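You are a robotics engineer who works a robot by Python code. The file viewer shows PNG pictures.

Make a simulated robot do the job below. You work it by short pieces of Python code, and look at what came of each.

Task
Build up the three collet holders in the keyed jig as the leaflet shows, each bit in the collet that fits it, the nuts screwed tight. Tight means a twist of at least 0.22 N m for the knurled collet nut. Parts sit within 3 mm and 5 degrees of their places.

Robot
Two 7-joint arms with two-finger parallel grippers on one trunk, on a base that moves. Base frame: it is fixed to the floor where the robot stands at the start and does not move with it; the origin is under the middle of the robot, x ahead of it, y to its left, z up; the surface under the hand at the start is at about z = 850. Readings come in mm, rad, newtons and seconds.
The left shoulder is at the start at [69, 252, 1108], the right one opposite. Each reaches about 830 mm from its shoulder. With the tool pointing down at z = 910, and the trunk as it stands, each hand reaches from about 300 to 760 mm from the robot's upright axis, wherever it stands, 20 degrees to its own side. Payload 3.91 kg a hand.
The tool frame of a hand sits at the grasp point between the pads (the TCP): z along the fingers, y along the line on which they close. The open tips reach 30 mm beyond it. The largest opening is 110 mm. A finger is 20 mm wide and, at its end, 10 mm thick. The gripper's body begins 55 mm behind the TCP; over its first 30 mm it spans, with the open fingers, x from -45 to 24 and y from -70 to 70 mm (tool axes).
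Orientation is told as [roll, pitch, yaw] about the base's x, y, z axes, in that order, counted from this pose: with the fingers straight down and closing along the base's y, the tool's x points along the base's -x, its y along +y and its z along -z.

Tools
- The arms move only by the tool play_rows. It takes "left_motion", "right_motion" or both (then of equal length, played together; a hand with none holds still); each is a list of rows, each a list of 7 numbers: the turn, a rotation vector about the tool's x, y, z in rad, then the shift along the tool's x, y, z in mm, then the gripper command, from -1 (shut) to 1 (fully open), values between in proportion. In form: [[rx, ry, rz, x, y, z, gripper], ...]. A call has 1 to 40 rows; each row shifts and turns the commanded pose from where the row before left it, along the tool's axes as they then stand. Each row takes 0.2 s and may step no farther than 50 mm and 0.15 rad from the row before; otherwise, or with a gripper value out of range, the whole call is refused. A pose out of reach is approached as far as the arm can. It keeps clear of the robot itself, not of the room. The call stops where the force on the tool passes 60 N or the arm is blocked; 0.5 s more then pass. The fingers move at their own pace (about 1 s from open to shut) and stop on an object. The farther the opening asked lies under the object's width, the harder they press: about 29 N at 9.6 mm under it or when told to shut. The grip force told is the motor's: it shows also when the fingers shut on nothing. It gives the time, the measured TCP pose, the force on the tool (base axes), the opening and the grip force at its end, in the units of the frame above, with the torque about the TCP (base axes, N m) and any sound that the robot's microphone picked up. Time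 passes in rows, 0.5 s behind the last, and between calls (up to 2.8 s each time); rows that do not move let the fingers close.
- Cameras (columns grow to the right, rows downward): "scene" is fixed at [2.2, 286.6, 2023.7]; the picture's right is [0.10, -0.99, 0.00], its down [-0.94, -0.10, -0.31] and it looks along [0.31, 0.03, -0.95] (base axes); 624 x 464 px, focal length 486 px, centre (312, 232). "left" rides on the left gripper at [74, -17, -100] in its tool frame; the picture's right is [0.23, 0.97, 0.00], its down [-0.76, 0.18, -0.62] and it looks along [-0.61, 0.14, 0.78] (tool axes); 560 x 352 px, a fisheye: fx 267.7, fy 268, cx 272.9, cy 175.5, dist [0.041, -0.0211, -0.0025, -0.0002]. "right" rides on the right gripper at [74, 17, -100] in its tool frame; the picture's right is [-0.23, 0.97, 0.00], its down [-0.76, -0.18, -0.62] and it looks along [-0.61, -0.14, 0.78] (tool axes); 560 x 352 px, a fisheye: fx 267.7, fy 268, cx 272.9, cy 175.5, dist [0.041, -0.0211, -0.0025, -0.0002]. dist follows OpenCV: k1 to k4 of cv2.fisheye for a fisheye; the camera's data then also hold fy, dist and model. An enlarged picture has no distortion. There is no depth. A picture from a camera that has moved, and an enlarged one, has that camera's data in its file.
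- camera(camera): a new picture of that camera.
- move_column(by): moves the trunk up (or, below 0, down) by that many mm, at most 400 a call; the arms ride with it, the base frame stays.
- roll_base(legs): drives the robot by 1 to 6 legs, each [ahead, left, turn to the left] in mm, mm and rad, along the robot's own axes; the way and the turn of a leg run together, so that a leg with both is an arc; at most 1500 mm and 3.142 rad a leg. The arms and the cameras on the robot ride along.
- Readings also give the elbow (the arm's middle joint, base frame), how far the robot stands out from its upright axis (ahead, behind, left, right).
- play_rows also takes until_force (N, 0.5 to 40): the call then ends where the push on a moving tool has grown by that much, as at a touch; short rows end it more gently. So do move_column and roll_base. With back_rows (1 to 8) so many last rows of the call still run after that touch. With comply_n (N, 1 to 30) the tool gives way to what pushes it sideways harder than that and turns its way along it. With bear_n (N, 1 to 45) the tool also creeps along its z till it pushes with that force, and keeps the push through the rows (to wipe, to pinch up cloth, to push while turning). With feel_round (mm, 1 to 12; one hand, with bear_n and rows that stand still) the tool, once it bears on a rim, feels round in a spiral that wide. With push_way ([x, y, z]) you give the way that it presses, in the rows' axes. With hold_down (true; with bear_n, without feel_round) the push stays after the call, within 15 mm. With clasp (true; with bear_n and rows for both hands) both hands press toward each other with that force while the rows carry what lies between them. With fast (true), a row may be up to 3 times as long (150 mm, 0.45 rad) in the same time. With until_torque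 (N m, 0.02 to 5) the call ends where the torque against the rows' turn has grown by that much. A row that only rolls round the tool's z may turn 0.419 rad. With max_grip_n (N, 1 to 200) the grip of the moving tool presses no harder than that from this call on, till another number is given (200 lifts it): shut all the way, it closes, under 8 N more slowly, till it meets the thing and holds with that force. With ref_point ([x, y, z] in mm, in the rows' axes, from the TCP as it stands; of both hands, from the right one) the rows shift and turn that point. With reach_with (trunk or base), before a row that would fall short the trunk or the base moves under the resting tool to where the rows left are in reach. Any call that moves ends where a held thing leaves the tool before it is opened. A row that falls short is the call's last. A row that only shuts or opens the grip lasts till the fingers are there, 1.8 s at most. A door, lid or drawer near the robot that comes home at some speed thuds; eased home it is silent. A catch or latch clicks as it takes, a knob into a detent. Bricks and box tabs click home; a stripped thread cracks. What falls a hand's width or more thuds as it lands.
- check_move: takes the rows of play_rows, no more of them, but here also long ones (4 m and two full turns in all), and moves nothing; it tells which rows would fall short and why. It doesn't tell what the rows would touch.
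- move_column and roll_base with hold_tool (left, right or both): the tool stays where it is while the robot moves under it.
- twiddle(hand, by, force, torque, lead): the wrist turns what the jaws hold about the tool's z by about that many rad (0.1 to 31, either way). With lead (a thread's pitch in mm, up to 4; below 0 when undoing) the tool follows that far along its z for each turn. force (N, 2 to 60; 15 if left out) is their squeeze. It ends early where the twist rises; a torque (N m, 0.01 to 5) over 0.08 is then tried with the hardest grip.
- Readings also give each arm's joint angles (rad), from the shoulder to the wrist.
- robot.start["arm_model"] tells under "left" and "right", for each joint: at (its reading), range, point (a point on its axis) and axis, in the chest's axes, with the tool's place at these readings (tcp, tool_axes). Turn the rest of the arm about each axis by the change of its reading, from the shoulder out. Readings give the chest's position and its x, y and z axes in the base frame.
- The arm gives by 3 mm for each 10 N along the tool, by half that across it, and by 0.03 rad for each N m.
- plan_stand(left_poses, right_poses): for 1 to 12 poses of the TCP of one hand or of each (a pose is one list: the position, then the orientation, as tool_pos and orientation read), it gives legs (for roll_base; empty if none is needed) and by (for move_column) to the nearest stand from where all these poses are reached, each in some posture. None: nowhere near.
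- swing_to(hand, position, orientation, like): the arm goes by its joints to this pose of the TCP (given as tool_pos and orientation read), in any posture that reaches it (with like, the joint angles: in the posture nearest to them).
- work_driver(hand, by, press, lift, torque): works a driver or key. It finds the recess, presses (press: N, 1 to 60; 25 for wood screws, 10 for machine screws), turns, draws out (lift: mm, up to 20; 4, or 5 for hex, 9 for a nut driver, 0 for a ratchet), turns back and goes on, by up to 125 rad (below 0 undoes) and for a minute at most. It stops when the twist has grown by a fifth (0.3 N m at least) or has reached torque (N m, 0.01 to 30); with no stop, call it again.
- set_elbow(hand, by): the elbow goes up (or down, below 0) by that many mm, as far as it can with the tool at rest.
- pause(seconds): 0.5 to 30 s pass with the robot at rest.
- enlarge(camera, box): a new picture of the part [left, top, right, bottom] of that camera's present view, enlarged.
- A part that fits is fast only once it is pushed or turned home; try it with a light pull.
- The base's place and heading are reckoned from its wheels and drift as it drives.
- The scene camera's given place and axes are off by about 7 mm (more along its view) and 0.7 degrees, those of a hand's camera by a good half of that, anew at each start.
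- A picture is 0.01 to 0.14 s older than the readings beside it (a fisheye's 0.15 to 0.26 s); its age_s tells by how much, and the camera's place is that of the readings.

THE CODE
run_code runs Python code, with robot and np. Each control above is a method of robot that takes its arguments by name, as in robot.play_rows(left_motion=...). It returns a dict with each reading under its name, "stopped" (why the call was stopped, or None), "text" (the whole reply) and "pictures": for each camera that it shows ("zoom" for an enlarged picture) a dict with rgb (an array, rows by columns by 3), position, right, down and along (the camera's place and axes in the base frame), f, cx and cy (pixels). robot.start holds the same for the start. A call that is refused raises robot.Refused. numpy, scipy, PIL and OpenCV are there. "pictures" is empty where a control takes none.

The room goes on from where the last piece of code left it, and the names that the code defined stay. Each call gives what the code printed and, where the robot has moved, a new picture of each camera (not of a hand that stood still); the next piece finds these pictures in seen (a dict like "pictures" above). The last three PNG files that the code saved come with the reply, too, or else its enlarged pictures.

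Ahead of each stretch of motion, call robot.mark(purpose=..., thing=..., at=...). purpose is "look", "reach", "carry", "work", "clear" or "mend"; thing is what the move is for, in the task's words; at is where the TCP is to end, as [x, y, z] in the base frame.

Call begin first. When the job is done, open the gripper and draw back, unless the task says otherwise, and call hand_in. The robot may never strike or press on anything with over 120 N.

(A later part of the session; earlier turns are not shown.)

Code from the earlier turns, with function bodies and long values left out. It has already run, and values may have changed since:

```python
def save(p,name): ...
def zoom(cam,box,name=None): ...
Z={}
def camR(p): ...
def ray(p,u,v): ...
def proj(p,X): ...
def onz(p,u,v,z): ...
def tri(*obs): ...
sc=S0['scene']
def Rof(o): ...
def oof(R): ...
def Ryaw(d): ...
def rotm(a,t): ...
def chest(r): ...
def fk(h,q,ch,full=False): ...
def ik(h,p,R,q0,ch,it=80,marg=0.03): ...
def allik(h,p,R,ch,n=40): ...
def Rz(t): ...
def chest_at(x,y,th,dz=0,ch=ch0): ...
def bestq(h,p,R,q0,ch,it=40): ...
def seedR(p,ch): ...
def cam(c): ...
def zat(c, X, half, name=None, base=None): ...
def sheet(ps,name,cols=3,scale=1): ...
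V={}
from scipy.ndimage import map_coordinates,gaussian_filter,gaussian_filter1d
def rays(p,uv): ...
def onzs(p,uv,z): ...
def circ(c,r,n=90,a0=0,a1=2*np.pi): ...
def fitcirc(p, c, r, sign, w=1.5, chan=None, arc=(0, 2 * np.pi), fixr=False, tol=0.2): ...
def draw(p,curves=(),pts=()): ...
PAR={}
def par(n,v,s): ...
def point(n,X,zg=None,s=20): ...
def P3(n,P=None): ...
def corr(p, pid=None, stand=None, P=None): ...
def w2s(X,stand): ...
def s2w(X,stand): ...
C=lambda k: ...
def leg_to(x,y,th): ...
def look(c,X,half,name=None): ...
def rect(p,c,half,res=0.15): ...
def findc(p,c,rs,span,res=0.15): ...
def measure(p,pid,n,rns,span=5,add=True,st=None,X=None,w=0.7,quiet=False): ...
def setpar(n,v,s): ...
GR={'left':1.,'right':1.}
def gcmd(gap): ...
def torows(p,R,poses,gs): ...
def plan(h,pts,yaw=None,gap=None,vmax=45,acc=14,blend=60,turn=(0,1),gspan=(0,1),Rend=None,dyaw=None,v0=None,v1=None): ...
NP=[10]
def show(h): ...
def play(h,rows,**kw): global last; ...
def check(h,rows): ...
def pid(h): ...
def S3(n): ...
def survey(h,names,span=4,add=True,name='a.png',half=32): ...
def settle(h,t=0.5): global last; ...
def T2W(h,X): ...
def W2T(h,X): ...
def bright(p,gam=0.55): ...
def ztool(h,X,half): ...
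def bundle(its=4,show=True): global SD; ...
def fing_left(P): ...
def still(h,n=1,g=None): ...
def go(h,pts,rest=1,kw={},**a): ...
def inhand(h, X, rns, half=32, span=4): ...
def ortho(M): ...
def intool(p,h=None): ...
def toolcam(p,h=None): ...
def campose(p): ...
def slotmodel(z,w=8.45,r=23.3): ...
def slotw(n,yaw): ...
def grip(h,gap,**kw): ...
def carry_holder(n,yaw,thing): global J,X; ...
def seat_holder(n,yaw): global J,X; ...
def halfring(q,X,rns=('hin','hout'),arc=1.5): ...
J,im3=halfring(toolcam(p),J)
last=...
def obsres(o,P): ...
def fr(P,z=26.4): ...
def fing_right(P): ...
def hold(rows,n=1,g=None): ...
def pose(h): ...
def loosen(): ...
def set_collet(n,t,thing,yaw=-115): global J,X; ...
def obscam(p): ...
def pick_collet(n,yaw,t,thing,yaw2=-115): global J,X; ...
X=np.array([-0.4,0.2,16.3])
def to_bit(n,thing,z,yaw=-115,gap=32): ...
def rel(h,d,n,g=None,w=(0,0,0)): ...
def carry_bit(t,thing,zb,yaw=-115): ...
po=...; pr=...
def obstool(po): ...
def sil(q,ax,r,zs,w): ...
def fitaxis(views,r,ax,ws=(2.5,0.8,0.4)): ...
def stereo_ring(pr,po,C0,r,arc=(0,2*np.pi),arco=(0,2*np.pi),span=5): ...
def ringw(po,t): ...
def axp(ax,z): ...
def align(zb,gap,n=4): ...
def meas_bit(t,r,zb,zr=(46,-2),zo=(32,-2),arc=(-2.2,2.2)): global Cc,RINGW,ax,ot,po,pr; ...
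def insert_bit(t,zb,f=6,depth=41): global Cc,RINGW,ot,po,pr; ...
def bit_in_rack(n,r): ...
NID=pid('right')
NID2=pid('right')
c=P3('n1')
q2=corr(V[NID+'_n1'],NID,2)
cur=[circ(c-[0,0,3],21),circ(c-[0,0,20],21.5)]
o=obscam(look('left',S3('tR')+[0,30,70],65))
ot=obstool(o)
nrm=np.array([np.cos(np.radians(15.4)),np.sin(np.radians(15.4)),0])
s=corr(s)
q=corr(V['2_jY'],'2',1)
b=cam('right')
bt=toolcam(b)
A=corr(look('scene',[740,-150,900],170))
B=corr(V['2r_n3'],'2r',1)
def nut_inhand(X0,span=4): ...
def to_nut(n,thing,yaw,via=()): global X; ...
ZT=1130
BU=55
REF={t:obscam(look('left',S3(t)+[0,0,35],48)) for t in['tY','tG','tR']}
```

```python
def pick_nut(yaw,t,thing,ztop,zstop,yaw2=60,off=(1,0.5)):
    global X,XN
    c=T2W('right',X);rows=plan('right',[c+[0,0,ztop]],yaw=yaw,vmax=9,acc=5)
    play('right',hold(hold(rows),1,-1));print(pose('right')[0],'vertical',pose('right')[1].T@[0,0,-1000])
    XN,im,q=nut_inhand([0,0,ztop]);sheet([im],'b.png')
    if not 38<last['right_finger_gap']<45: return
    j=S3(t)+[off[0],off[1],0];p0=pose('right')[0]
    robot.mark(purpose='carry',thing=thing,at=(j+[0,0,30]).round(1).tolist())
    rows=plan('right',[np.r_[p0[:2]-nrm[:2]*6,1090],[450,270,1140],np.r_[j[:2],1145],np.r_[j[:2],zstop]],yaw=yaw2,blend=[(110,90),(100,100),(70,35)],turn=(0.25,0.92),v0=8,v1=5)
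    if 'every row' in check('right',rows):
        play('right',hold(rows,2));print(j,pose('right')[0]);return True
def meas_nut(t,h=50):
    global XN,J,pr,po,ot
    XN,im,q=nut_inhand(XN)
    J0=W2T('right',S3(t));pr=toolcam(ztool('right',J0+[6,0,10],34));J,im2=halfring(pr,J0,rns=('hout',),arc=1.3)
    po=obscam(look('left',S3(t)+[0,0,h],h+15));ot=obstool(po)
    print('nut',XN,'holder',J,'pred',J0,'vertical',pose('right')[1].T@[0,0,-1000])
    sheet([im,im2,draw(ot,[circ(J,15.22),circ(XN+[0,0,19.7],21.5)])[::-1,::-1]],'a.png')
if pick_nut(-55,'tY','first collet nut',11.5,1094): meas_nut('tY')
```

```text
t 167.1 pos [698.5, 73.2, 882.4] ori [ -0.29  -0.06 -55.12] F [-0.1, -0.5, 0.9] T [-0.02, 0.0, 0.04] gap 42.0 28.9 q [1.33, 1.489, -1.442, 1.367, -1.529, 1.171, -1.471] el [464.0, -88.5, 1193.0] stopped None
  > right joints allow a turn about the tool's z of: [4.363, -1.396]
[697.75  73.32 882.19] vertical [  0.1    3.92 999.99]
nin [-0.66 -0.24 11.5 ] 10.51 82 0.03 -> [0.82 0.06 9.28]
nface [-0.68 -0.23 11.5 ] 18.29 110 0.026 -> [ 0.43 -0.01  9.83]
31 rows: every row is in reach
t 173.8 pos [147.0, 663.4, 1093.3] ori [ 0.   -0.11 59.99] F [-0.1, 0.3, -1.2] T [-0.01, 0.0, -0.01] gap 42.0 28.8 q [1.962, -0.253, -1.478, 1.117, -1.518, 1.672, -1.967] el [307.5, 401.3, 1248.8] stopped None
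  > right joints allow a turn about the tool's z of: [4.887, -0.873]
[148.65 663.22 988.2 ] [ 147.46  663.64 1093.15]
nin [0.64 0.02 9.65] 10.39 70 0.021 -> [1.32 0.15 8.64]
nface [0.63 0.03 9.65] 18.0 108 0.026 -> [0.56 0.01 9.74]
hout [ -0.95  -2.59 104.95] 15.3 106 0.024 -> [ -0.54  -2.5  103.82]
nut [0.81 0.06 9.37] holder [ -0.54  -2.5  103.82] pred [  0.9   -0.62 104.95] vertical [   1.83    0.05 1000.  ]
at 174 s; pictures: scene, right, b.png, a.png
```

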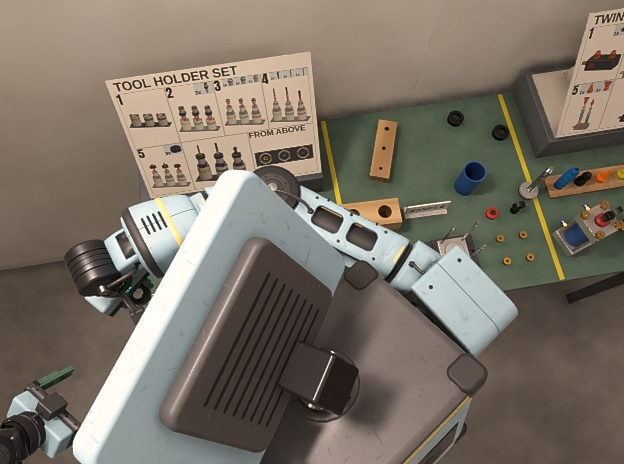

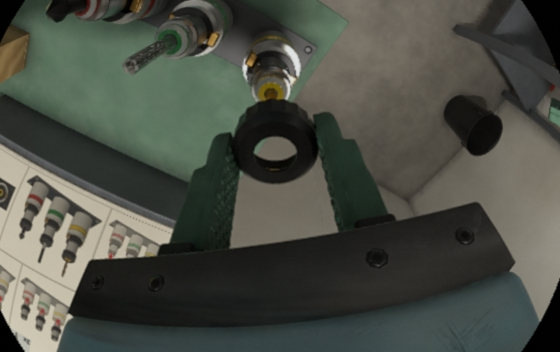

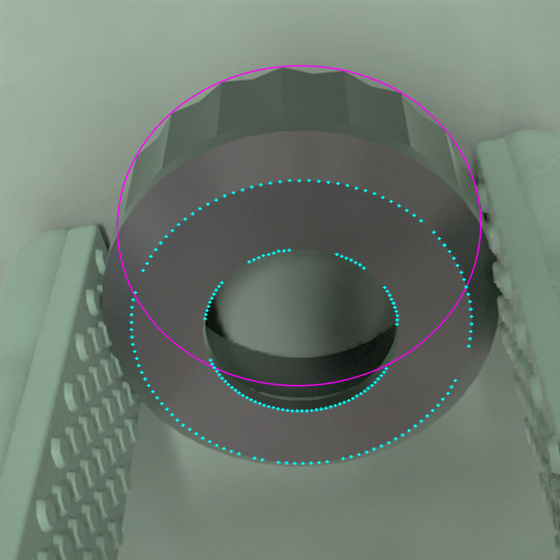

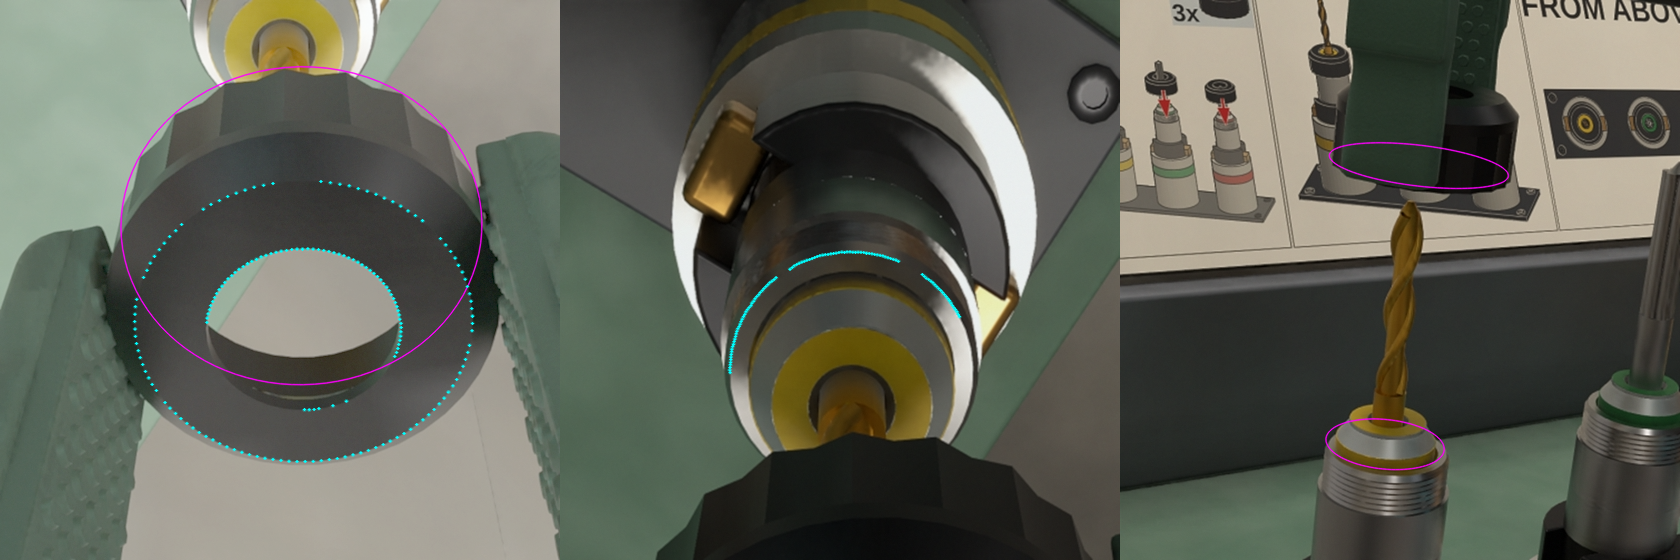

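```python
Jj,imj=halfring(toolcam(ztool('right',J+[8,0,60],40)),J+[0,0,60],rns=('jout',),arc=0.9);print(Jj-J)
XN=np.array([0.6,0,9.7]);J=np.array([-0.75,-2.55,104.4])
def lower_nut(gap):
    Jw=T2W('right',J);p0,R=pose('right');a=Jw-R@(XN+[0,0,19.7])
    go('right',[np.r_[a[:2],p0[2]-8],a+[0,0,gap]],vmax=12,acc=4,blend=5,rest=2)
def meas_low(t):
    global pr,po,ot,Jl
    J0=W2T('right',S3(t))+[0,0,60];pr=toolcam(ztool('right',[10,0,70],40));Jl,im=halfring(pr,np.r_[XN[:2],J0[2]],rns=('jout',),arc=0.9)
    po=obscam(look('left',S3(t)+[0,0,8],30));po['rgb']=bright(po);ot=obstool(po);zt=W2T('right',S3(t))[2]
    out=[]
    for r,zs in[(21.4,np.arange(XN[2]+7,XN[2]+17,1.)),(17.2,np.arange(zt+14,zt+28,1.))]:
        D=sil(ot,np.r_[XN[:2],0,0],r,zs,2.5);L=[np.median([(P-np.r_[XN[:2],z])@n for z,n,P,s_ in D if s_==sg]) for sg in(-1,1)];out.append(proj(ot,[d[2] for d in D]));print('side view mid',round((L[0]+L[1])/2,2),'r',round((L[1]-L[0])/2,2),'along',D[0][1])
    print('socket',Jl,'vertical',pose('right')[1].T@[0,0,-1000]);sheet([bright(im,0.7),draw(ot,[],out)[::-1,::-1]],'a.png',2,1.3)
lower_nut(7);meas_low('tY')
```

```text
jout [ -0.21  -1.94 163.82] 27.98 120 0.031 -> [ -0.36  -1.97 164.36]
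[ 0.18  0.53 60.55]
t 176.1 pos [150.3, 663.3, 1024.6] ori [-0.11 -0.23 59.99] F [0.5, 1.0, -1.3] T [0.01, -0.03, -0.02] gap 42.0 28.7 q [1.854, -0.237, -1.564, 1.148, -1.588, 1.576, -1.96] el [313.7, 399.0, 1213.8] stopped None
  > right joints allow a turn about the tool's z of: [4.887, -1.047]
jout [ 0.44  1.07 96.34] 28.07 118 0.032 -> [ 0.52  1.08 96.12]
side view mid -0.76 r 21.0 along [-0.97  0.24  0.  ]
side view mid -0.68 r 17.1 along [-0.97  0.24  0.  ]
socket [ 0.52  1.08 96.12] vertical [   2.41    1.22 1000.  ]
at 176 s; pictures: scene, right, a.png
```

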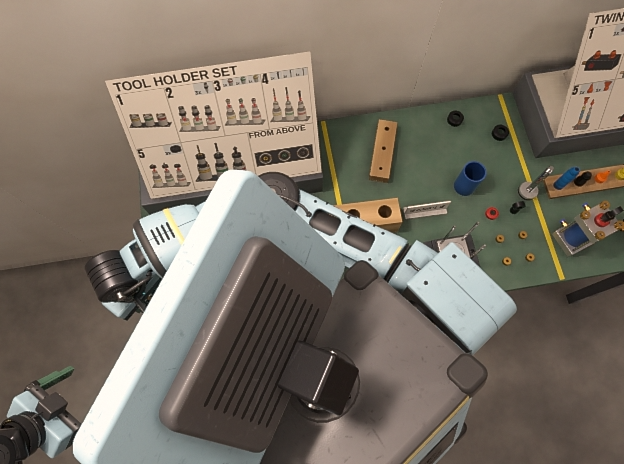

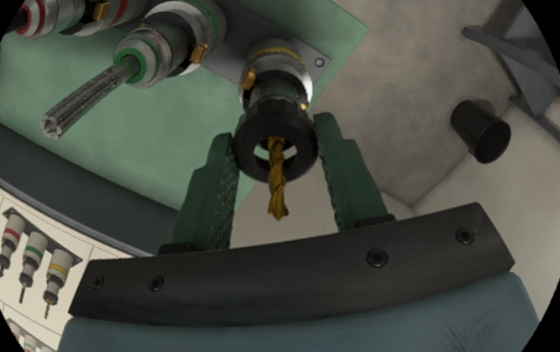

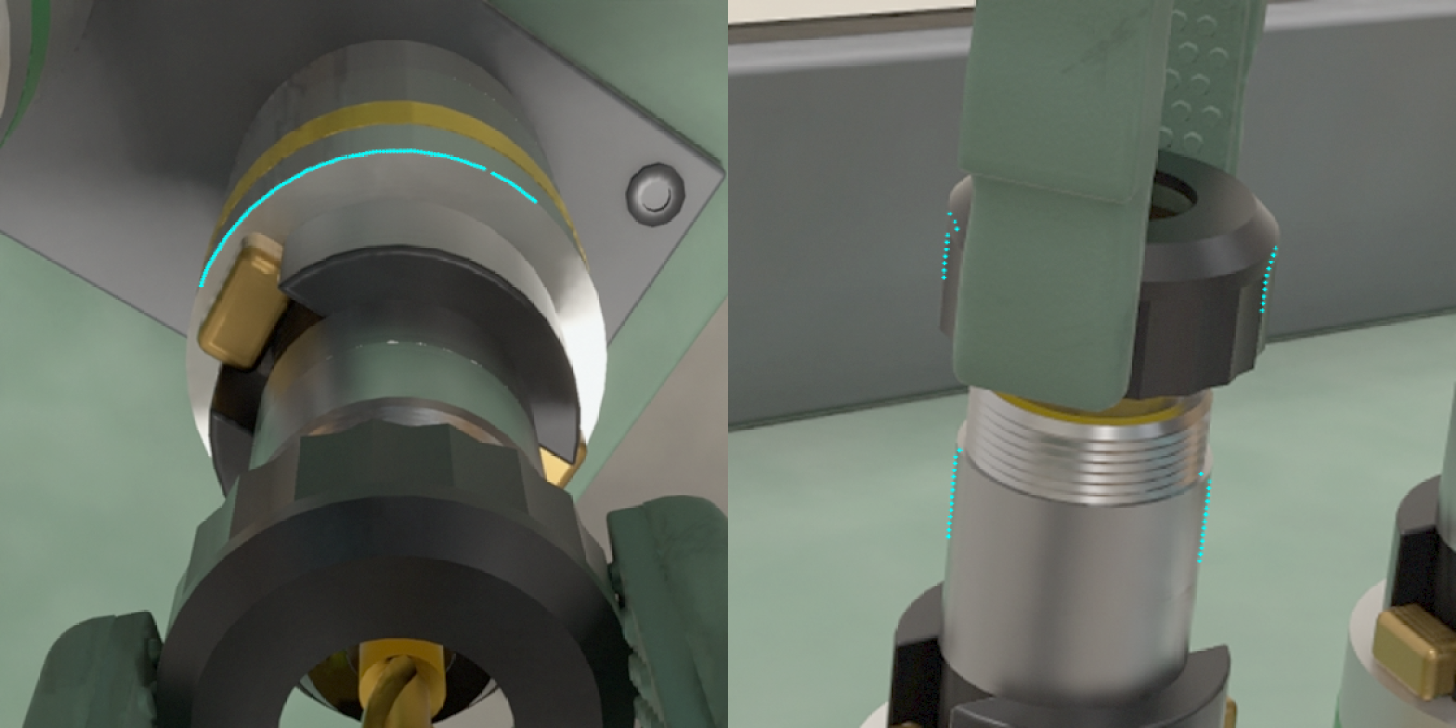

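```python
def nut_height(t,name='a.png',zg=10):
    # height of the nut's top face over the holder's rim, from the hand camera (nut face and socket rim) with the side view beside it
    global po,ot
    Xn,im,q=nut_inhand(XN)
    pr=toolcam(ztool('right',[10,0,65],40));Jl,im2=halfring(pr,np.r_[Xn[:2],W2T('right',S3(t))[2]+60],rns=('jout',),arc=0.9)
    po=obscam(look('left',S3(t)+[0,0,3],28));po['rgb']=bright(po)
    print('nut',Xn,'socket',Jl,'nut top over holder rim',Jl[2]-60.3-Xn[2]);sheet([im,im2,po['rgb'][::-1,::-1]],name);return Xn
def touch_nut(t,d):
    g=GR['right'];z0=pose('right')[0][2]
    rows=[[0,0,0,float(d[0]),float(d[1]),1.5,g]]+[[0,0,0,0,0,1.5,g]]*10
    play('right',rows,until_force=5);print('went',z0-pose('right')[0][2]);nut_height(t)
touch_nut('tY',[-0.2,0.5])
```

```text
t 178.3 pos [150.2, 663.5, 1015.8] ori [-0.11 -0.23 59.99] F [0.2, 0.2, 0.4] T [-0.03, -0.03, -0.01] gap 41.9 29.2 q [1.838, -0.241, -1.578, 1.143, -1.599, 1.562, -1.962] el [313.7, 399.5, 1207.0] stopped stopped in row 8 (right hand): the force on the tool changed by as much as was asked; the commanded pose now lies on the row's line, as far along as the tool got
  > right joints allow a turn about the tool's z of: [4.887, -1.047]
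  > stopped in row 8 (right hand): the force on the tool changed by as much as was asked; the commanded pose now lies on the row's line, as far along as the tool got
went 10.042609643621404
nin [0.62 0.05 9.7 ] 10.35 80 0.027 -> [0.99 0.12 9.15]
nface [0.59 0.05 9.7 ] 18.0 98 0.032 -> [0.54 0.04 9.77]
jout [ 0.58  0.63 86.29] 28.16 113 0.031 -> [ 0.89  0.69 85.5 ]
nut [0.69 0.07 9.56] socket [ 0.89  0.69 85.5 ] nut top over holder rim 15.640605058367186
at 178 s; pictures: scene, right, a.png
```

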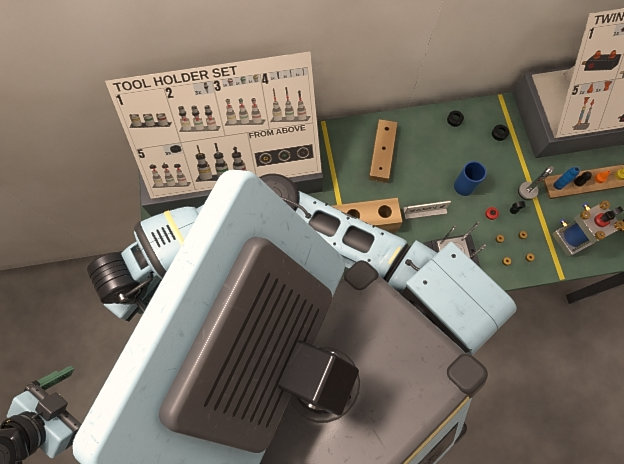

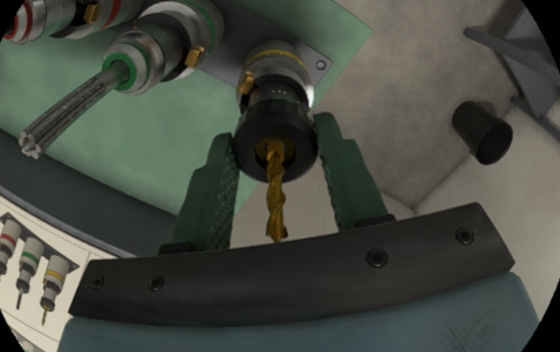

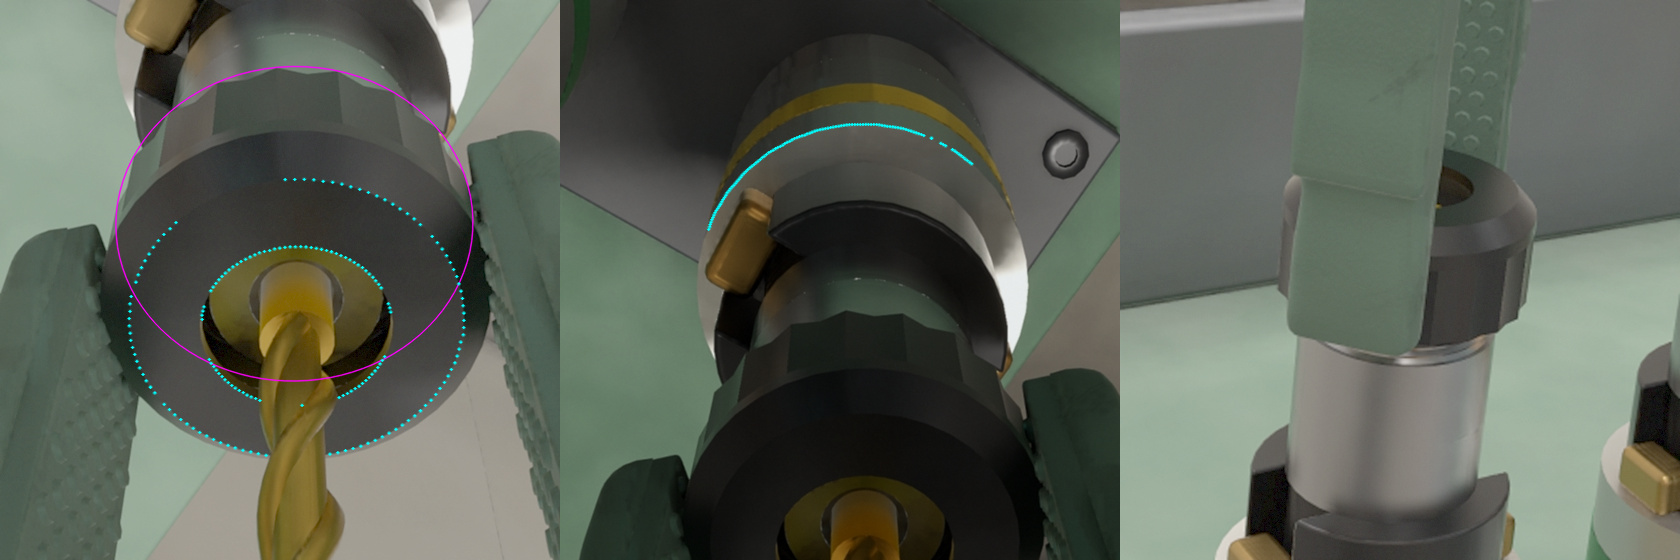

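```python
robot.mark(purpose='work',thing='first collet nut',at=(pose('right')[0]-[0,0,5]).round(1).tolist())
def roll_rows(a,g,vmax=0.4,lead=0):
    for n in range(1,60):
        i=np.arange(n);v=np.minimum(vmax,0.16*np.minimum(i+1,n-i))
        if v.sum()>=abs(a):break
    v=v/v.sum()*a;return [[0,0,float(x),0,0,float(x*lead/2/np.pi),g] for x in v]
z0=pose('right')[0][2];rows=hold(roll_rows(4.6,-1))
try: play('right',rows,bear_n=5,until_torque=0.25,ref_point=[0.6,0,0])
except robot.Refused as e:
    print('refused',e)
print('sank',z0-pose('right')[0][2]);nut_height('tY')
```

```text
t 182.1 pos [149.9, 663.3, 1013.1] ori [ -0.11   0.06 156.3 ] F [0.6, 1.1, 2.8] T [0.0, 0.03, 0.03] gap 41.8 28.2 q [1.808, -0.241, -1.543, 1.143, -1.639, 1.587, 2.641] el [310.1, 401.9, 1199.5] stopped None
  > right joints allow a turn about the tool's z of: [0.349, -5.585]
sank 1.5210027816817728
nin [0.52 0.04 9.7 ] 10.38 85 0.032 -> [1.1  0.16 8.84]
nface [0.49 0.05 9.7 ] 18.05 97 0.028 -> [0.63 0.07 9.5 ]
jout [-0.47  0.3  84.78] 28.16 120 0.026 -> [-0.15  0.36 83.96]
nut [0.78 0.1  9.28] socket [-0.15  0.36 83.96] nut top over holder rim 14.380188898277396
at 182 s; pictures: scene, right, a.png
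```

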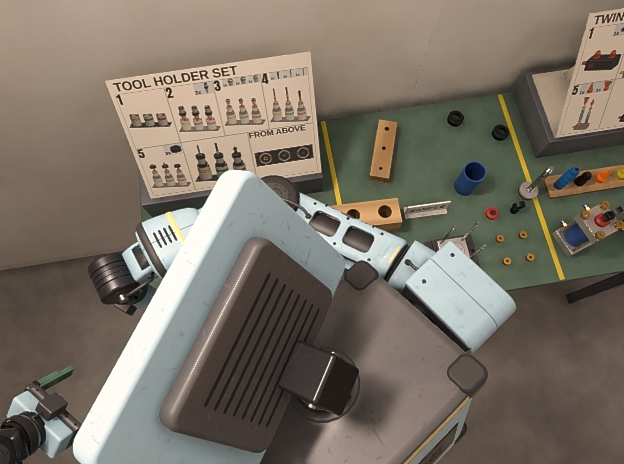

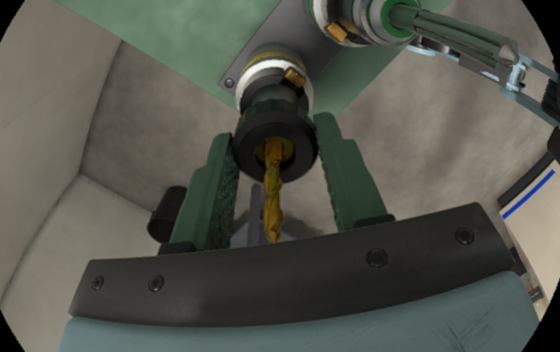

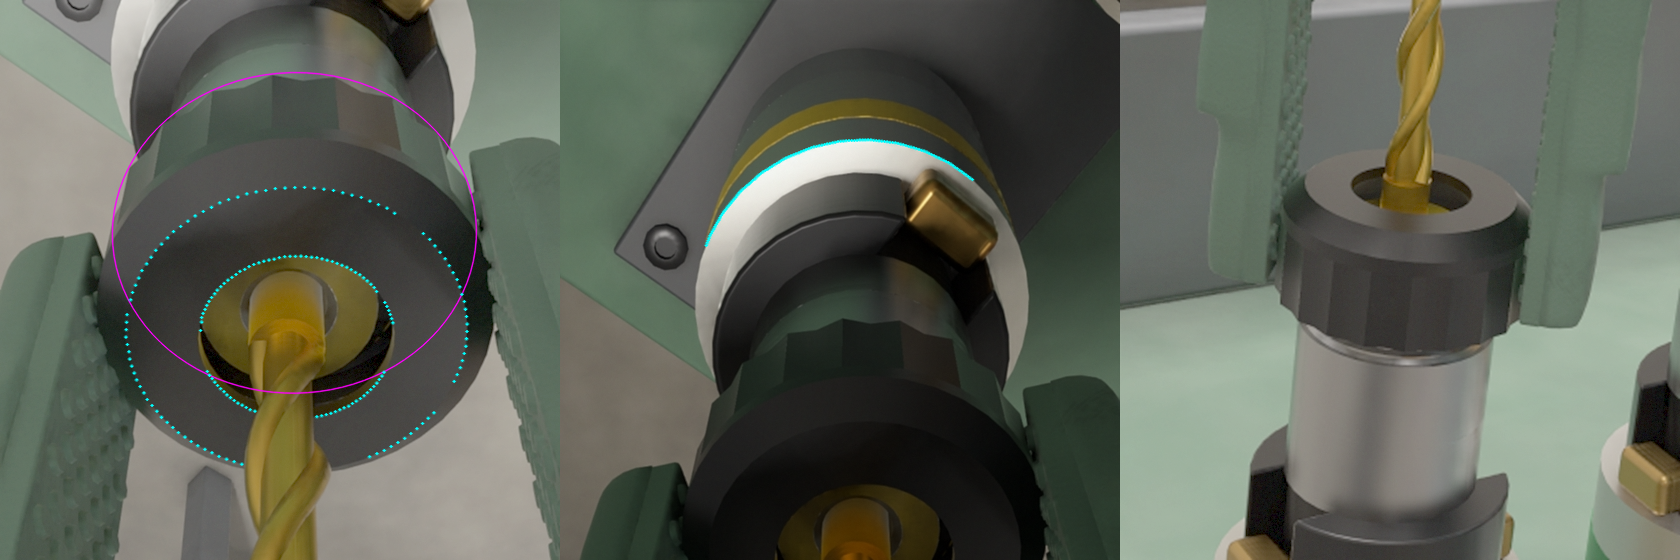

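```python
def twid(by=31,torque=0.32,force=15):
    global last
    z0=pose('right')[0][2];last=robot.twiddle(hand='right',by=by,force=force,torque=torque,lead=1.5);NP[0]+=1;show('right');GR['right']=gcmd(last['right_finger_gap']);print('sank',z0-pose('right')[0][2])
twid();nut_height('tY')
```

```text
t 239.2 pos [149.4, 663.4, 1009.0] ori [  0.06  -0.57 -56.55] F [0.5, 0.5, -0.2] T [0.04, 0.0, -0.01] gap 63.6 0.1 q [1.852, -0.248, -1.618, 1.134, -1.566, 1.536, 0.073] el [311.3, 405.1, 1209.1] stopped the twist at the wrist rose to the torque asked for
  > fingers rolled: 20.351
  > strokes: 9
  > stopped: the twist at the wrist rose to the torque asked for
sank 4.855647247062279
nin [-0.18  0.05  9.7 ] 10.38 73 0.041 -> [0.39 0.16 8.86]
nface [-0.14  0.    9.7 ] 18.06 76 0.044 -> [0.06 0.04 9.4 ]
jout [-0.05 -0.34 79.92] 28.31 119 0.029 -> [ 0.65 -0.2  78.2 ]
nut [0.17 0.08 9.22] socket [ 0.65 -0.2  78.2 ] nut top over holder rim 8.685754989149823
at 239 s; pictures: scene, right, a.png
```

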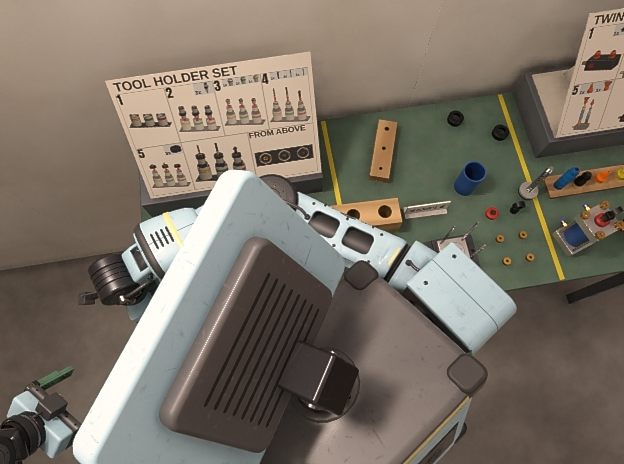

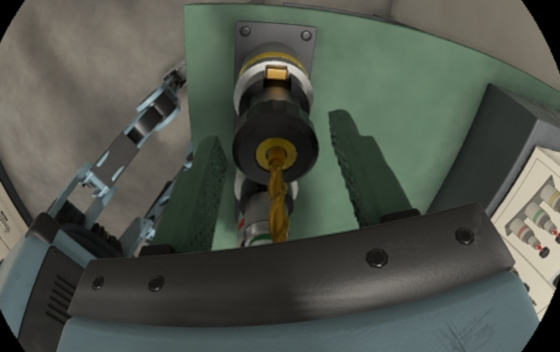

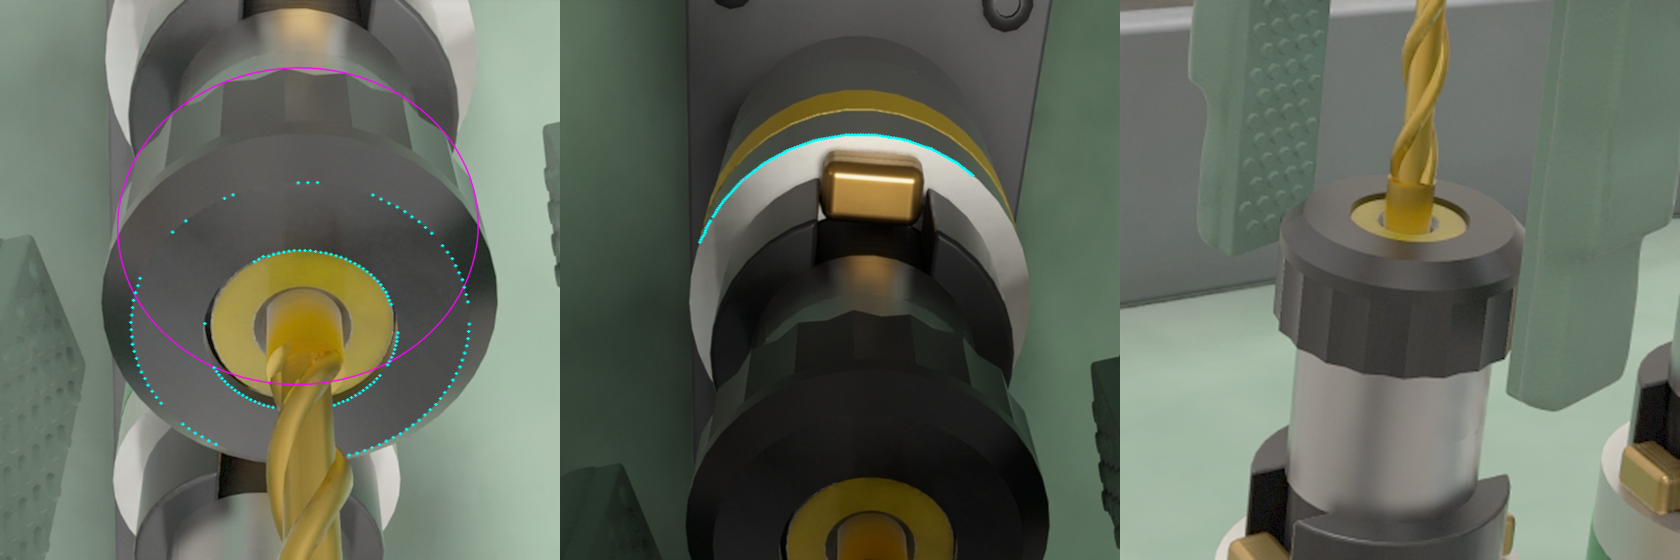

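```python
ws=zoom('scene',[380,0,500,110]);ws['cam']='scene';wo=obscam(look('left',[790,150,1000],170))
def stretch(p):
    g=np.asarray(p['rgb'],float);return np.clip(128+6*(gaussian_filter(g,(1,1,0))-gaussian_filter(g,(12,12,0))),0,255).astype(np.uint8)
sheet([stretch(ws),stretch(wo)],'a.png')
```

```text
at 239 s; pictures: a.png
```

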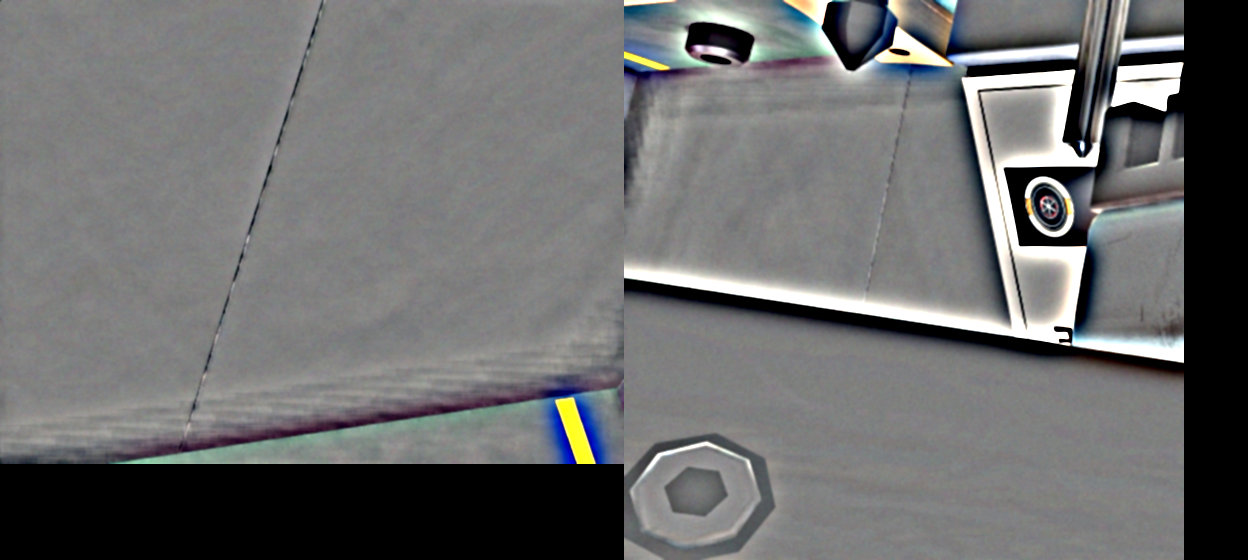

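```python
o1,d1=ray(corr(ws),250,230);o2,d2=ray(wo,265,185);o2=s2w(o2,2);d2=Rz(PAR['stand2'][2])@d2
tt=np.linalg.solve(np.c_[d1[:2],-d2[:2]],(o2-o1)[:2]);Wp=o1+d1*tt[0];room=Wp@nrm-P3('n2')@nrm;print(Wp,Wp@nrm,room)
if room>70:
    ZT=1150;BU=55
    robot.mark(purpose='clear',thing='first collet nut',at=(S3('tY')+[0,0,130]).round(1).tolist())
    to_nut('n2','second collet nut',-74)
    o=obscam(look('left',S3('tY')+[0,0,25],55));sheet([o['rgb'][::-1,::-1]],'b.png')
```

```text
[ 810.5   101.07 1053.43] 808.2398012340223 78.55847284441734
33 rows: every row is in reach
t 246.1 pos [763.7, -11.6, 917.5] ori [  0.     0.17 -73.85] F [0.0, 0.8, -0.4] T [-0.03, -0.01, 0.0] gap 60.5 0.0 q [1.525, 1.44, -1.581, 0.929, -1.391, 1.269, -1.548] el [472.1, -71.4, 1193.7] stopped None
  > right joints allow a turn about the tool's z of: [4.538, -1.396]
[763.83 -11.48 871.96] [763.66 -11.1  917.14] [-0.56  0.03 45.18]
nin [ 0.52 -0.81 45.18] 10.24 99 0.028 -> [ 0.15 -0.89 45.92]
nface [ 0.52 -0.86 45.18] 17.82 112 0.033 -> [-0.25 -1.02 46.7 ]
at 246 s; pictures: scene, right, a.png, b.png
```

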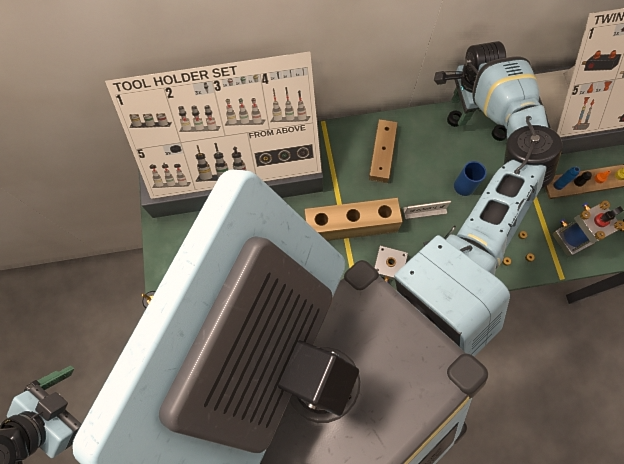

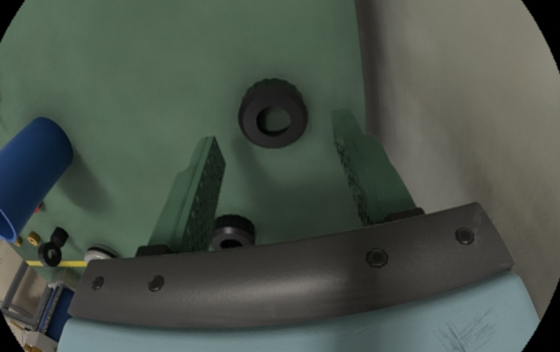

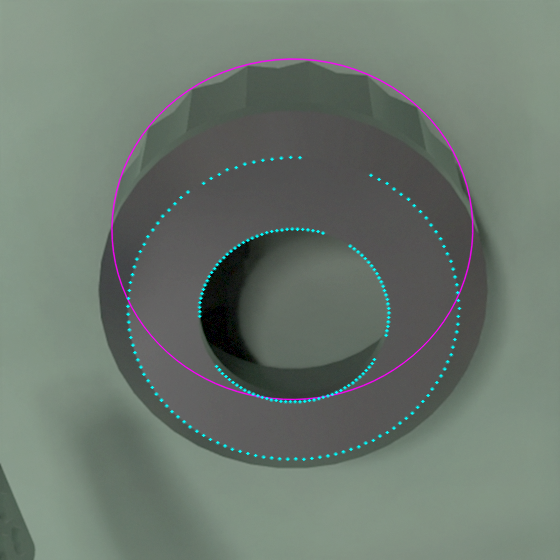

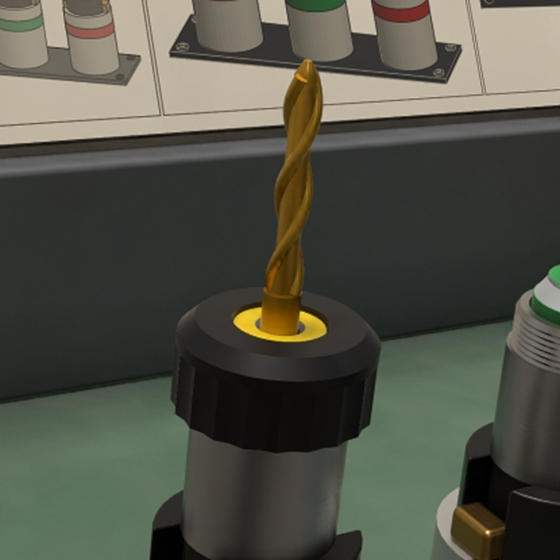

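```python
if pick_nut(-74,'tG','second collet nut',14.5,1105,yaw2=100,off=(1,0)): meas_nut('tG',55)
Jj,imj=halfring(toolcam(ztool('right',J+[8,0,60],40)),J+[0,0,60],rns=('jout',),arc=0.9);print(Jj-J)
```

```text
t 248.6 pos [763.7, -10.1, 886.0] ori [ -0.06  -0.4  -73.85] F [0.6, 0.0, 1.4] T [-0.02, -0.03, -0.02] gap 42.0 29.0 q [1.45, 1.398, -1.6, 0.88, -1.344, 1.194, -1.566] el [475.8, -62.3, 1182.3] stopped None
  > right joints allow a turn about the tool's z of: [4.538, -1.396]
[763.43 -10.23 885.62] vertical [  5.98   1.22 999.98]
nin [-1.36 -0.16 14.5 ] 10.5 100 0.032 -> [ 0.09  0.13 12.29]
nface [-1.37 -0.19 14.5 ] 18.29 90 0.035 -> [-0.24  0.03 12.78]
37 rows: every row is in reach
t 256.5 pos [175.2, 580.8, 1106.7] ori [-0.06 -0.17 99.47] F [-0.3, -0.4, -2.5] T [0.0, -0.02, 0.02] gap 42.0 28.8 q [1.976, 0.012, -1.454, 1.58, -1.461, 1.682, -2.456] el [386.1, 357.6, 1257.0] stopped None
  > right joints allow a turn about the tool's z of: [5.76, -0.524]
[173.67 580.89 988.2 ] [ 174.57  581.26 1106.92]
nin [-0.03  0.03 12.62] 10.39 84 0.021 -> [ 0.61  0.16 11.63]
nface [-0.01  0.04 12.62] 17.94 106 0.043 -> [-0.28 -0.01 13.03]
hout [ -0.23   1.63 118.71] 15.37 76 0.024 -> [  0.46   1.75 116.64]
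nut [ 0.02  0.05 12.56] holder [  0.46   1.75 116.64] pred [  0.59   1.93 118.71] vertical [  4.51  -0.04 999.99]
jout [  0.61   2.3  176.64] 28.01 111 0.026 -> [  0.55   2.29 176.86]
[ 0.09  0.54 60.22]
at 257 s; pictures: scene, right, b.png, a.png
```

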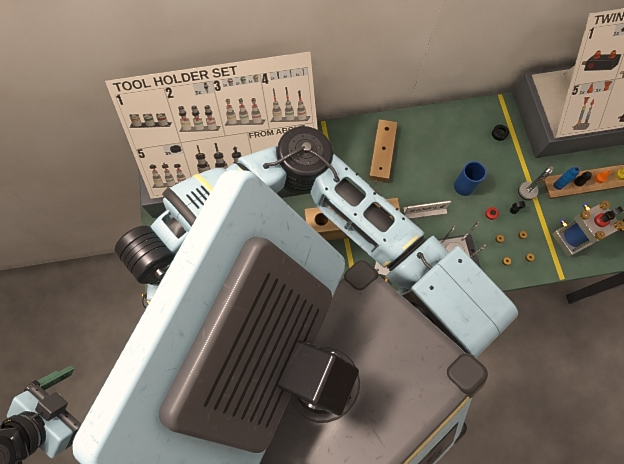

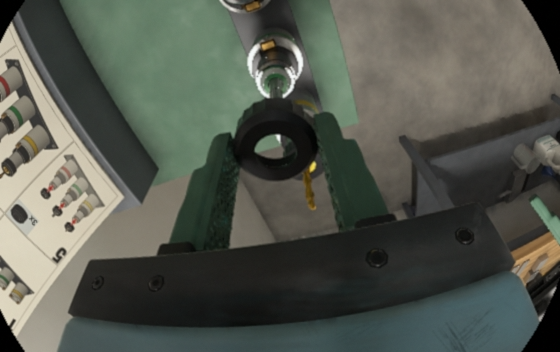

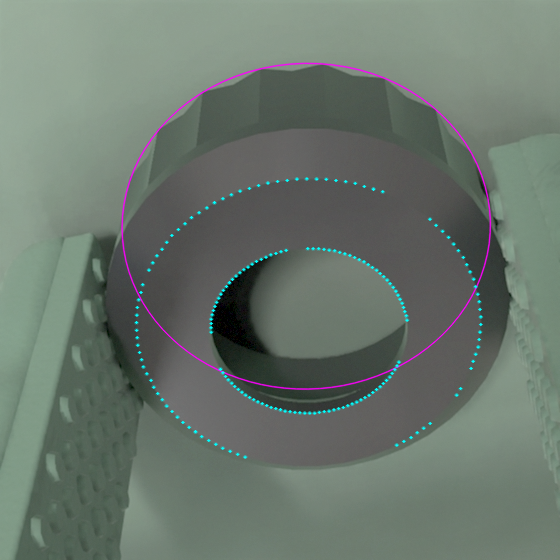

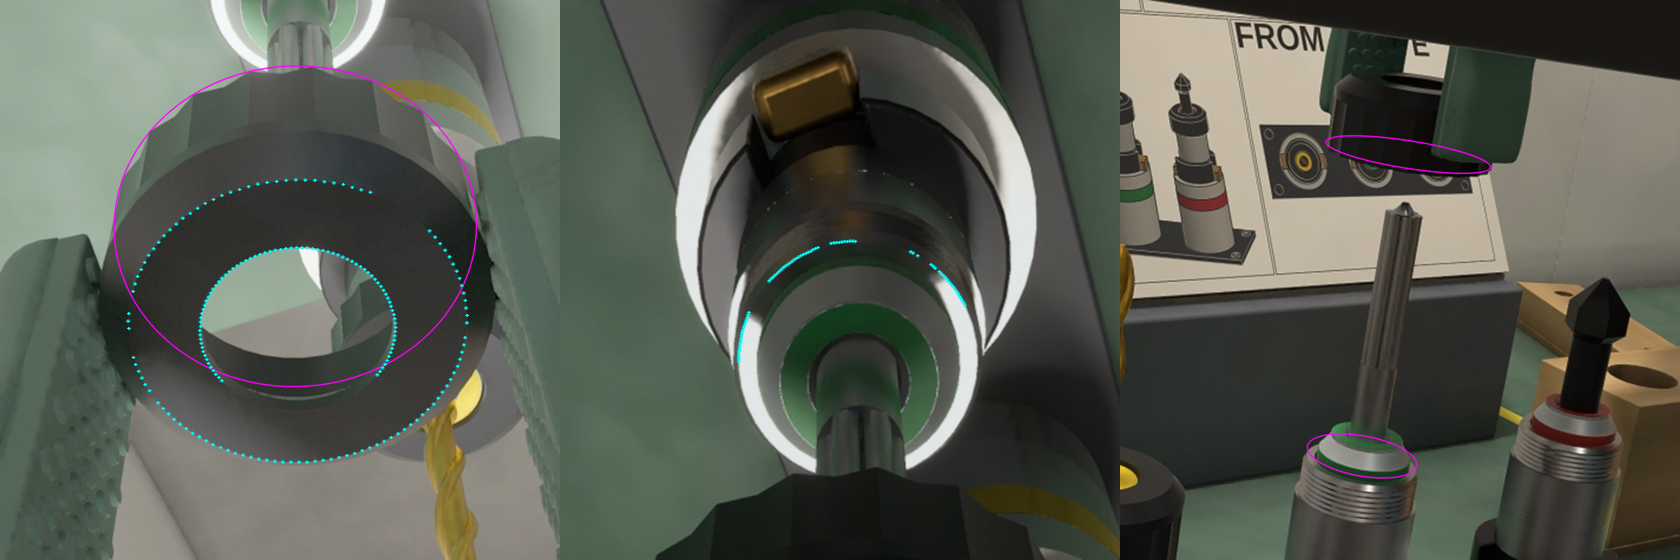

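```python
XN=np.array([-0.15,0.03,12.8]);dJ=Jj-J
lower_nut(7);meas_low('tG');d=(Jl-dJ-XN)[:2];print('correction',d)
if np.linalg.norm(d)<1.8 and not last['stopped']: touch_nut('tG',d)
```

```text
t 259.0 pos [173.5, 579.7, 1030.8] ori [-0.06 -0.17 99.47] F [-1.0, 0.1, -0.1] T [-0.02, -0.01, -0.02] gap 42.0 29.0 q [1.861, 0.021, -1.559, 1.614, -1.578, 1.58, -2.442] el [388.4, 358.5, 1218.7] stopped None
  > right joints allow a turn about the tool's z of: [5.411, -0.524]
jout [ -0.48   0.92 102.  ] 28.26 101 0.033 -> [  0.09   1.03 100.42]
side view mid 0.06 r 19.97 along [-0.8 -0.6  0. ]
side view mid -0.78 r 17.02 along [-0.8 -0.6  0. ]
socket [  0.09   1.03 100.42] vertical [  3.82   1.13 999.99]
correction [0.14 0.45]
t 261.9 pos [172.0, 581.2, 1017.2] ori [-0.06 -0.17 99.47] F [0.6, -0.2, -1.1] T [-0.07, 0.02, 0.02] gap 42.0 29.3 q [1.841, 0.019, -1.576, 1.613, -1.599, 1.562, -2.442] el [387.7, 361.3, 1208.3] stopped stopped in row 11 (right hand): the force on the tool changed by as much as was asked; the commanded pose now lies on the row's line, as far along as the tool got
  > right joints allow a turn about the tool's z of: [5.411, -0.524]
  > stopped in row 11 (right hand): the force on the tool changed by as much as was asked; the commanded pose now lies on the row's line, as far along as the tool got
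went 13.221057980881824
nin [-0.12  0.01 12.8 ] 10.35 59 0.038 -> [ 0.23  0.08 12.26]
nface [-0.14  0.01 12.8 ] 17.99 105 0.033 -> [-0.22 -0.   12.94]
jout [-0.39  0.12 88.77] 28.32 105 0.039 -> [ 0.32  0.26 86.93]
nut [-0.07  0.02 12.71] socket [ 0.32  0.26 86.93] nut top over holder rim 13.92160907135847
at 262 s; pictures: scene, right, a.png
```

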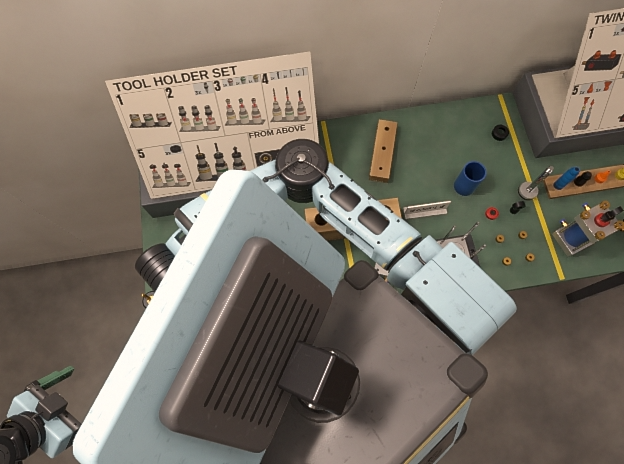

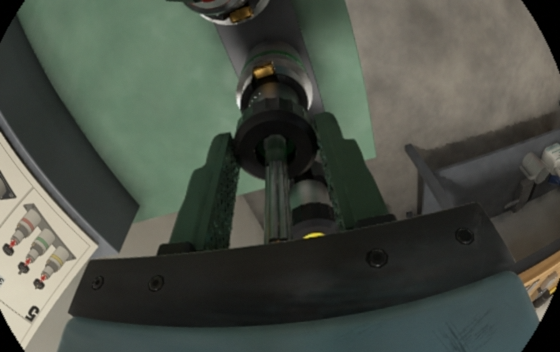

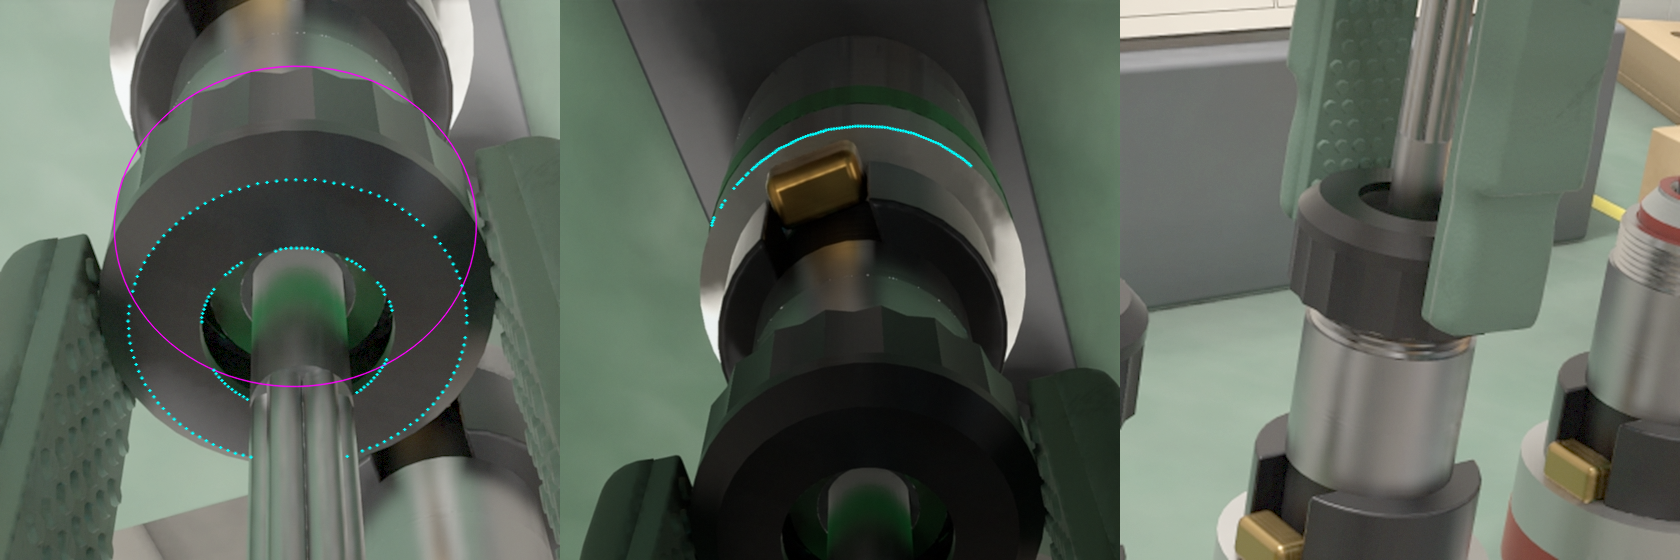

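```python
def side_h(t,hg):
    po=obscam(look('left',S3(t)+[0,0,8],28));po['rgb']=bright(po);c=S3(t)+[0,0,hg]
    c1=findc(po,c,[10.29,18.01],9);f=fitcirc(po,c1,18.01,0,0.8,fixr=True,tol=0.3);d=f['c']-po['position'];u=d[:2]/np.linalg.norm(d[:2]);e=(f['c']-c)[:2]
    h=hg+(e@u)*(-d[2])/np.linalg.norm(d[:2]);print(t,'nut top over rim (side view)',round(h,2),'lateral',round(e[0]*u[1]-e[1]*u[0],2),'n',f['n']);return h,draw(po,[],[f['E']])[::-1,::-1]
hY,imY=side_h('tY',9.5);h0,im0=side_h('tG',15.5)
robot.mark(purpose='work',thing='second collet nut',at=(pose('right')[0]-[0,0,6]).round(1).tolist())
play('right',hold(roll_rows(5.1,-1)),bear_n=5,until_torque=0.25)
h1,im1=side_h('tG',14.5);sheet([imY,im0,im1],'a.png')
```

```text
tY nut top over rim (side view) 9.93 lateral -0.03 n 102
tG nut top over rim (side view) 15.44 lateral 0.4 n 69
t 265.9 pos [173.4, 581.7, 1017.4] ori [ -0.23   0.23 167.07] F [1.2, 0.4, 2.4] T [-0.04, 0.0, 0.03] gap 41.9 28.8 q [1.752, 0.012, -1.487, 1.607, -1.684, 1.66, 2.655] el [383.7, 356.3, 1183.1] stopped None
  > right joints allow a turn about the tool's z of: [0.349, -5.585]
tG nut top over rim (side view) 13.68 lateral 0.09 n 95
at 266 s; pictures: scene, right, a.png
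```

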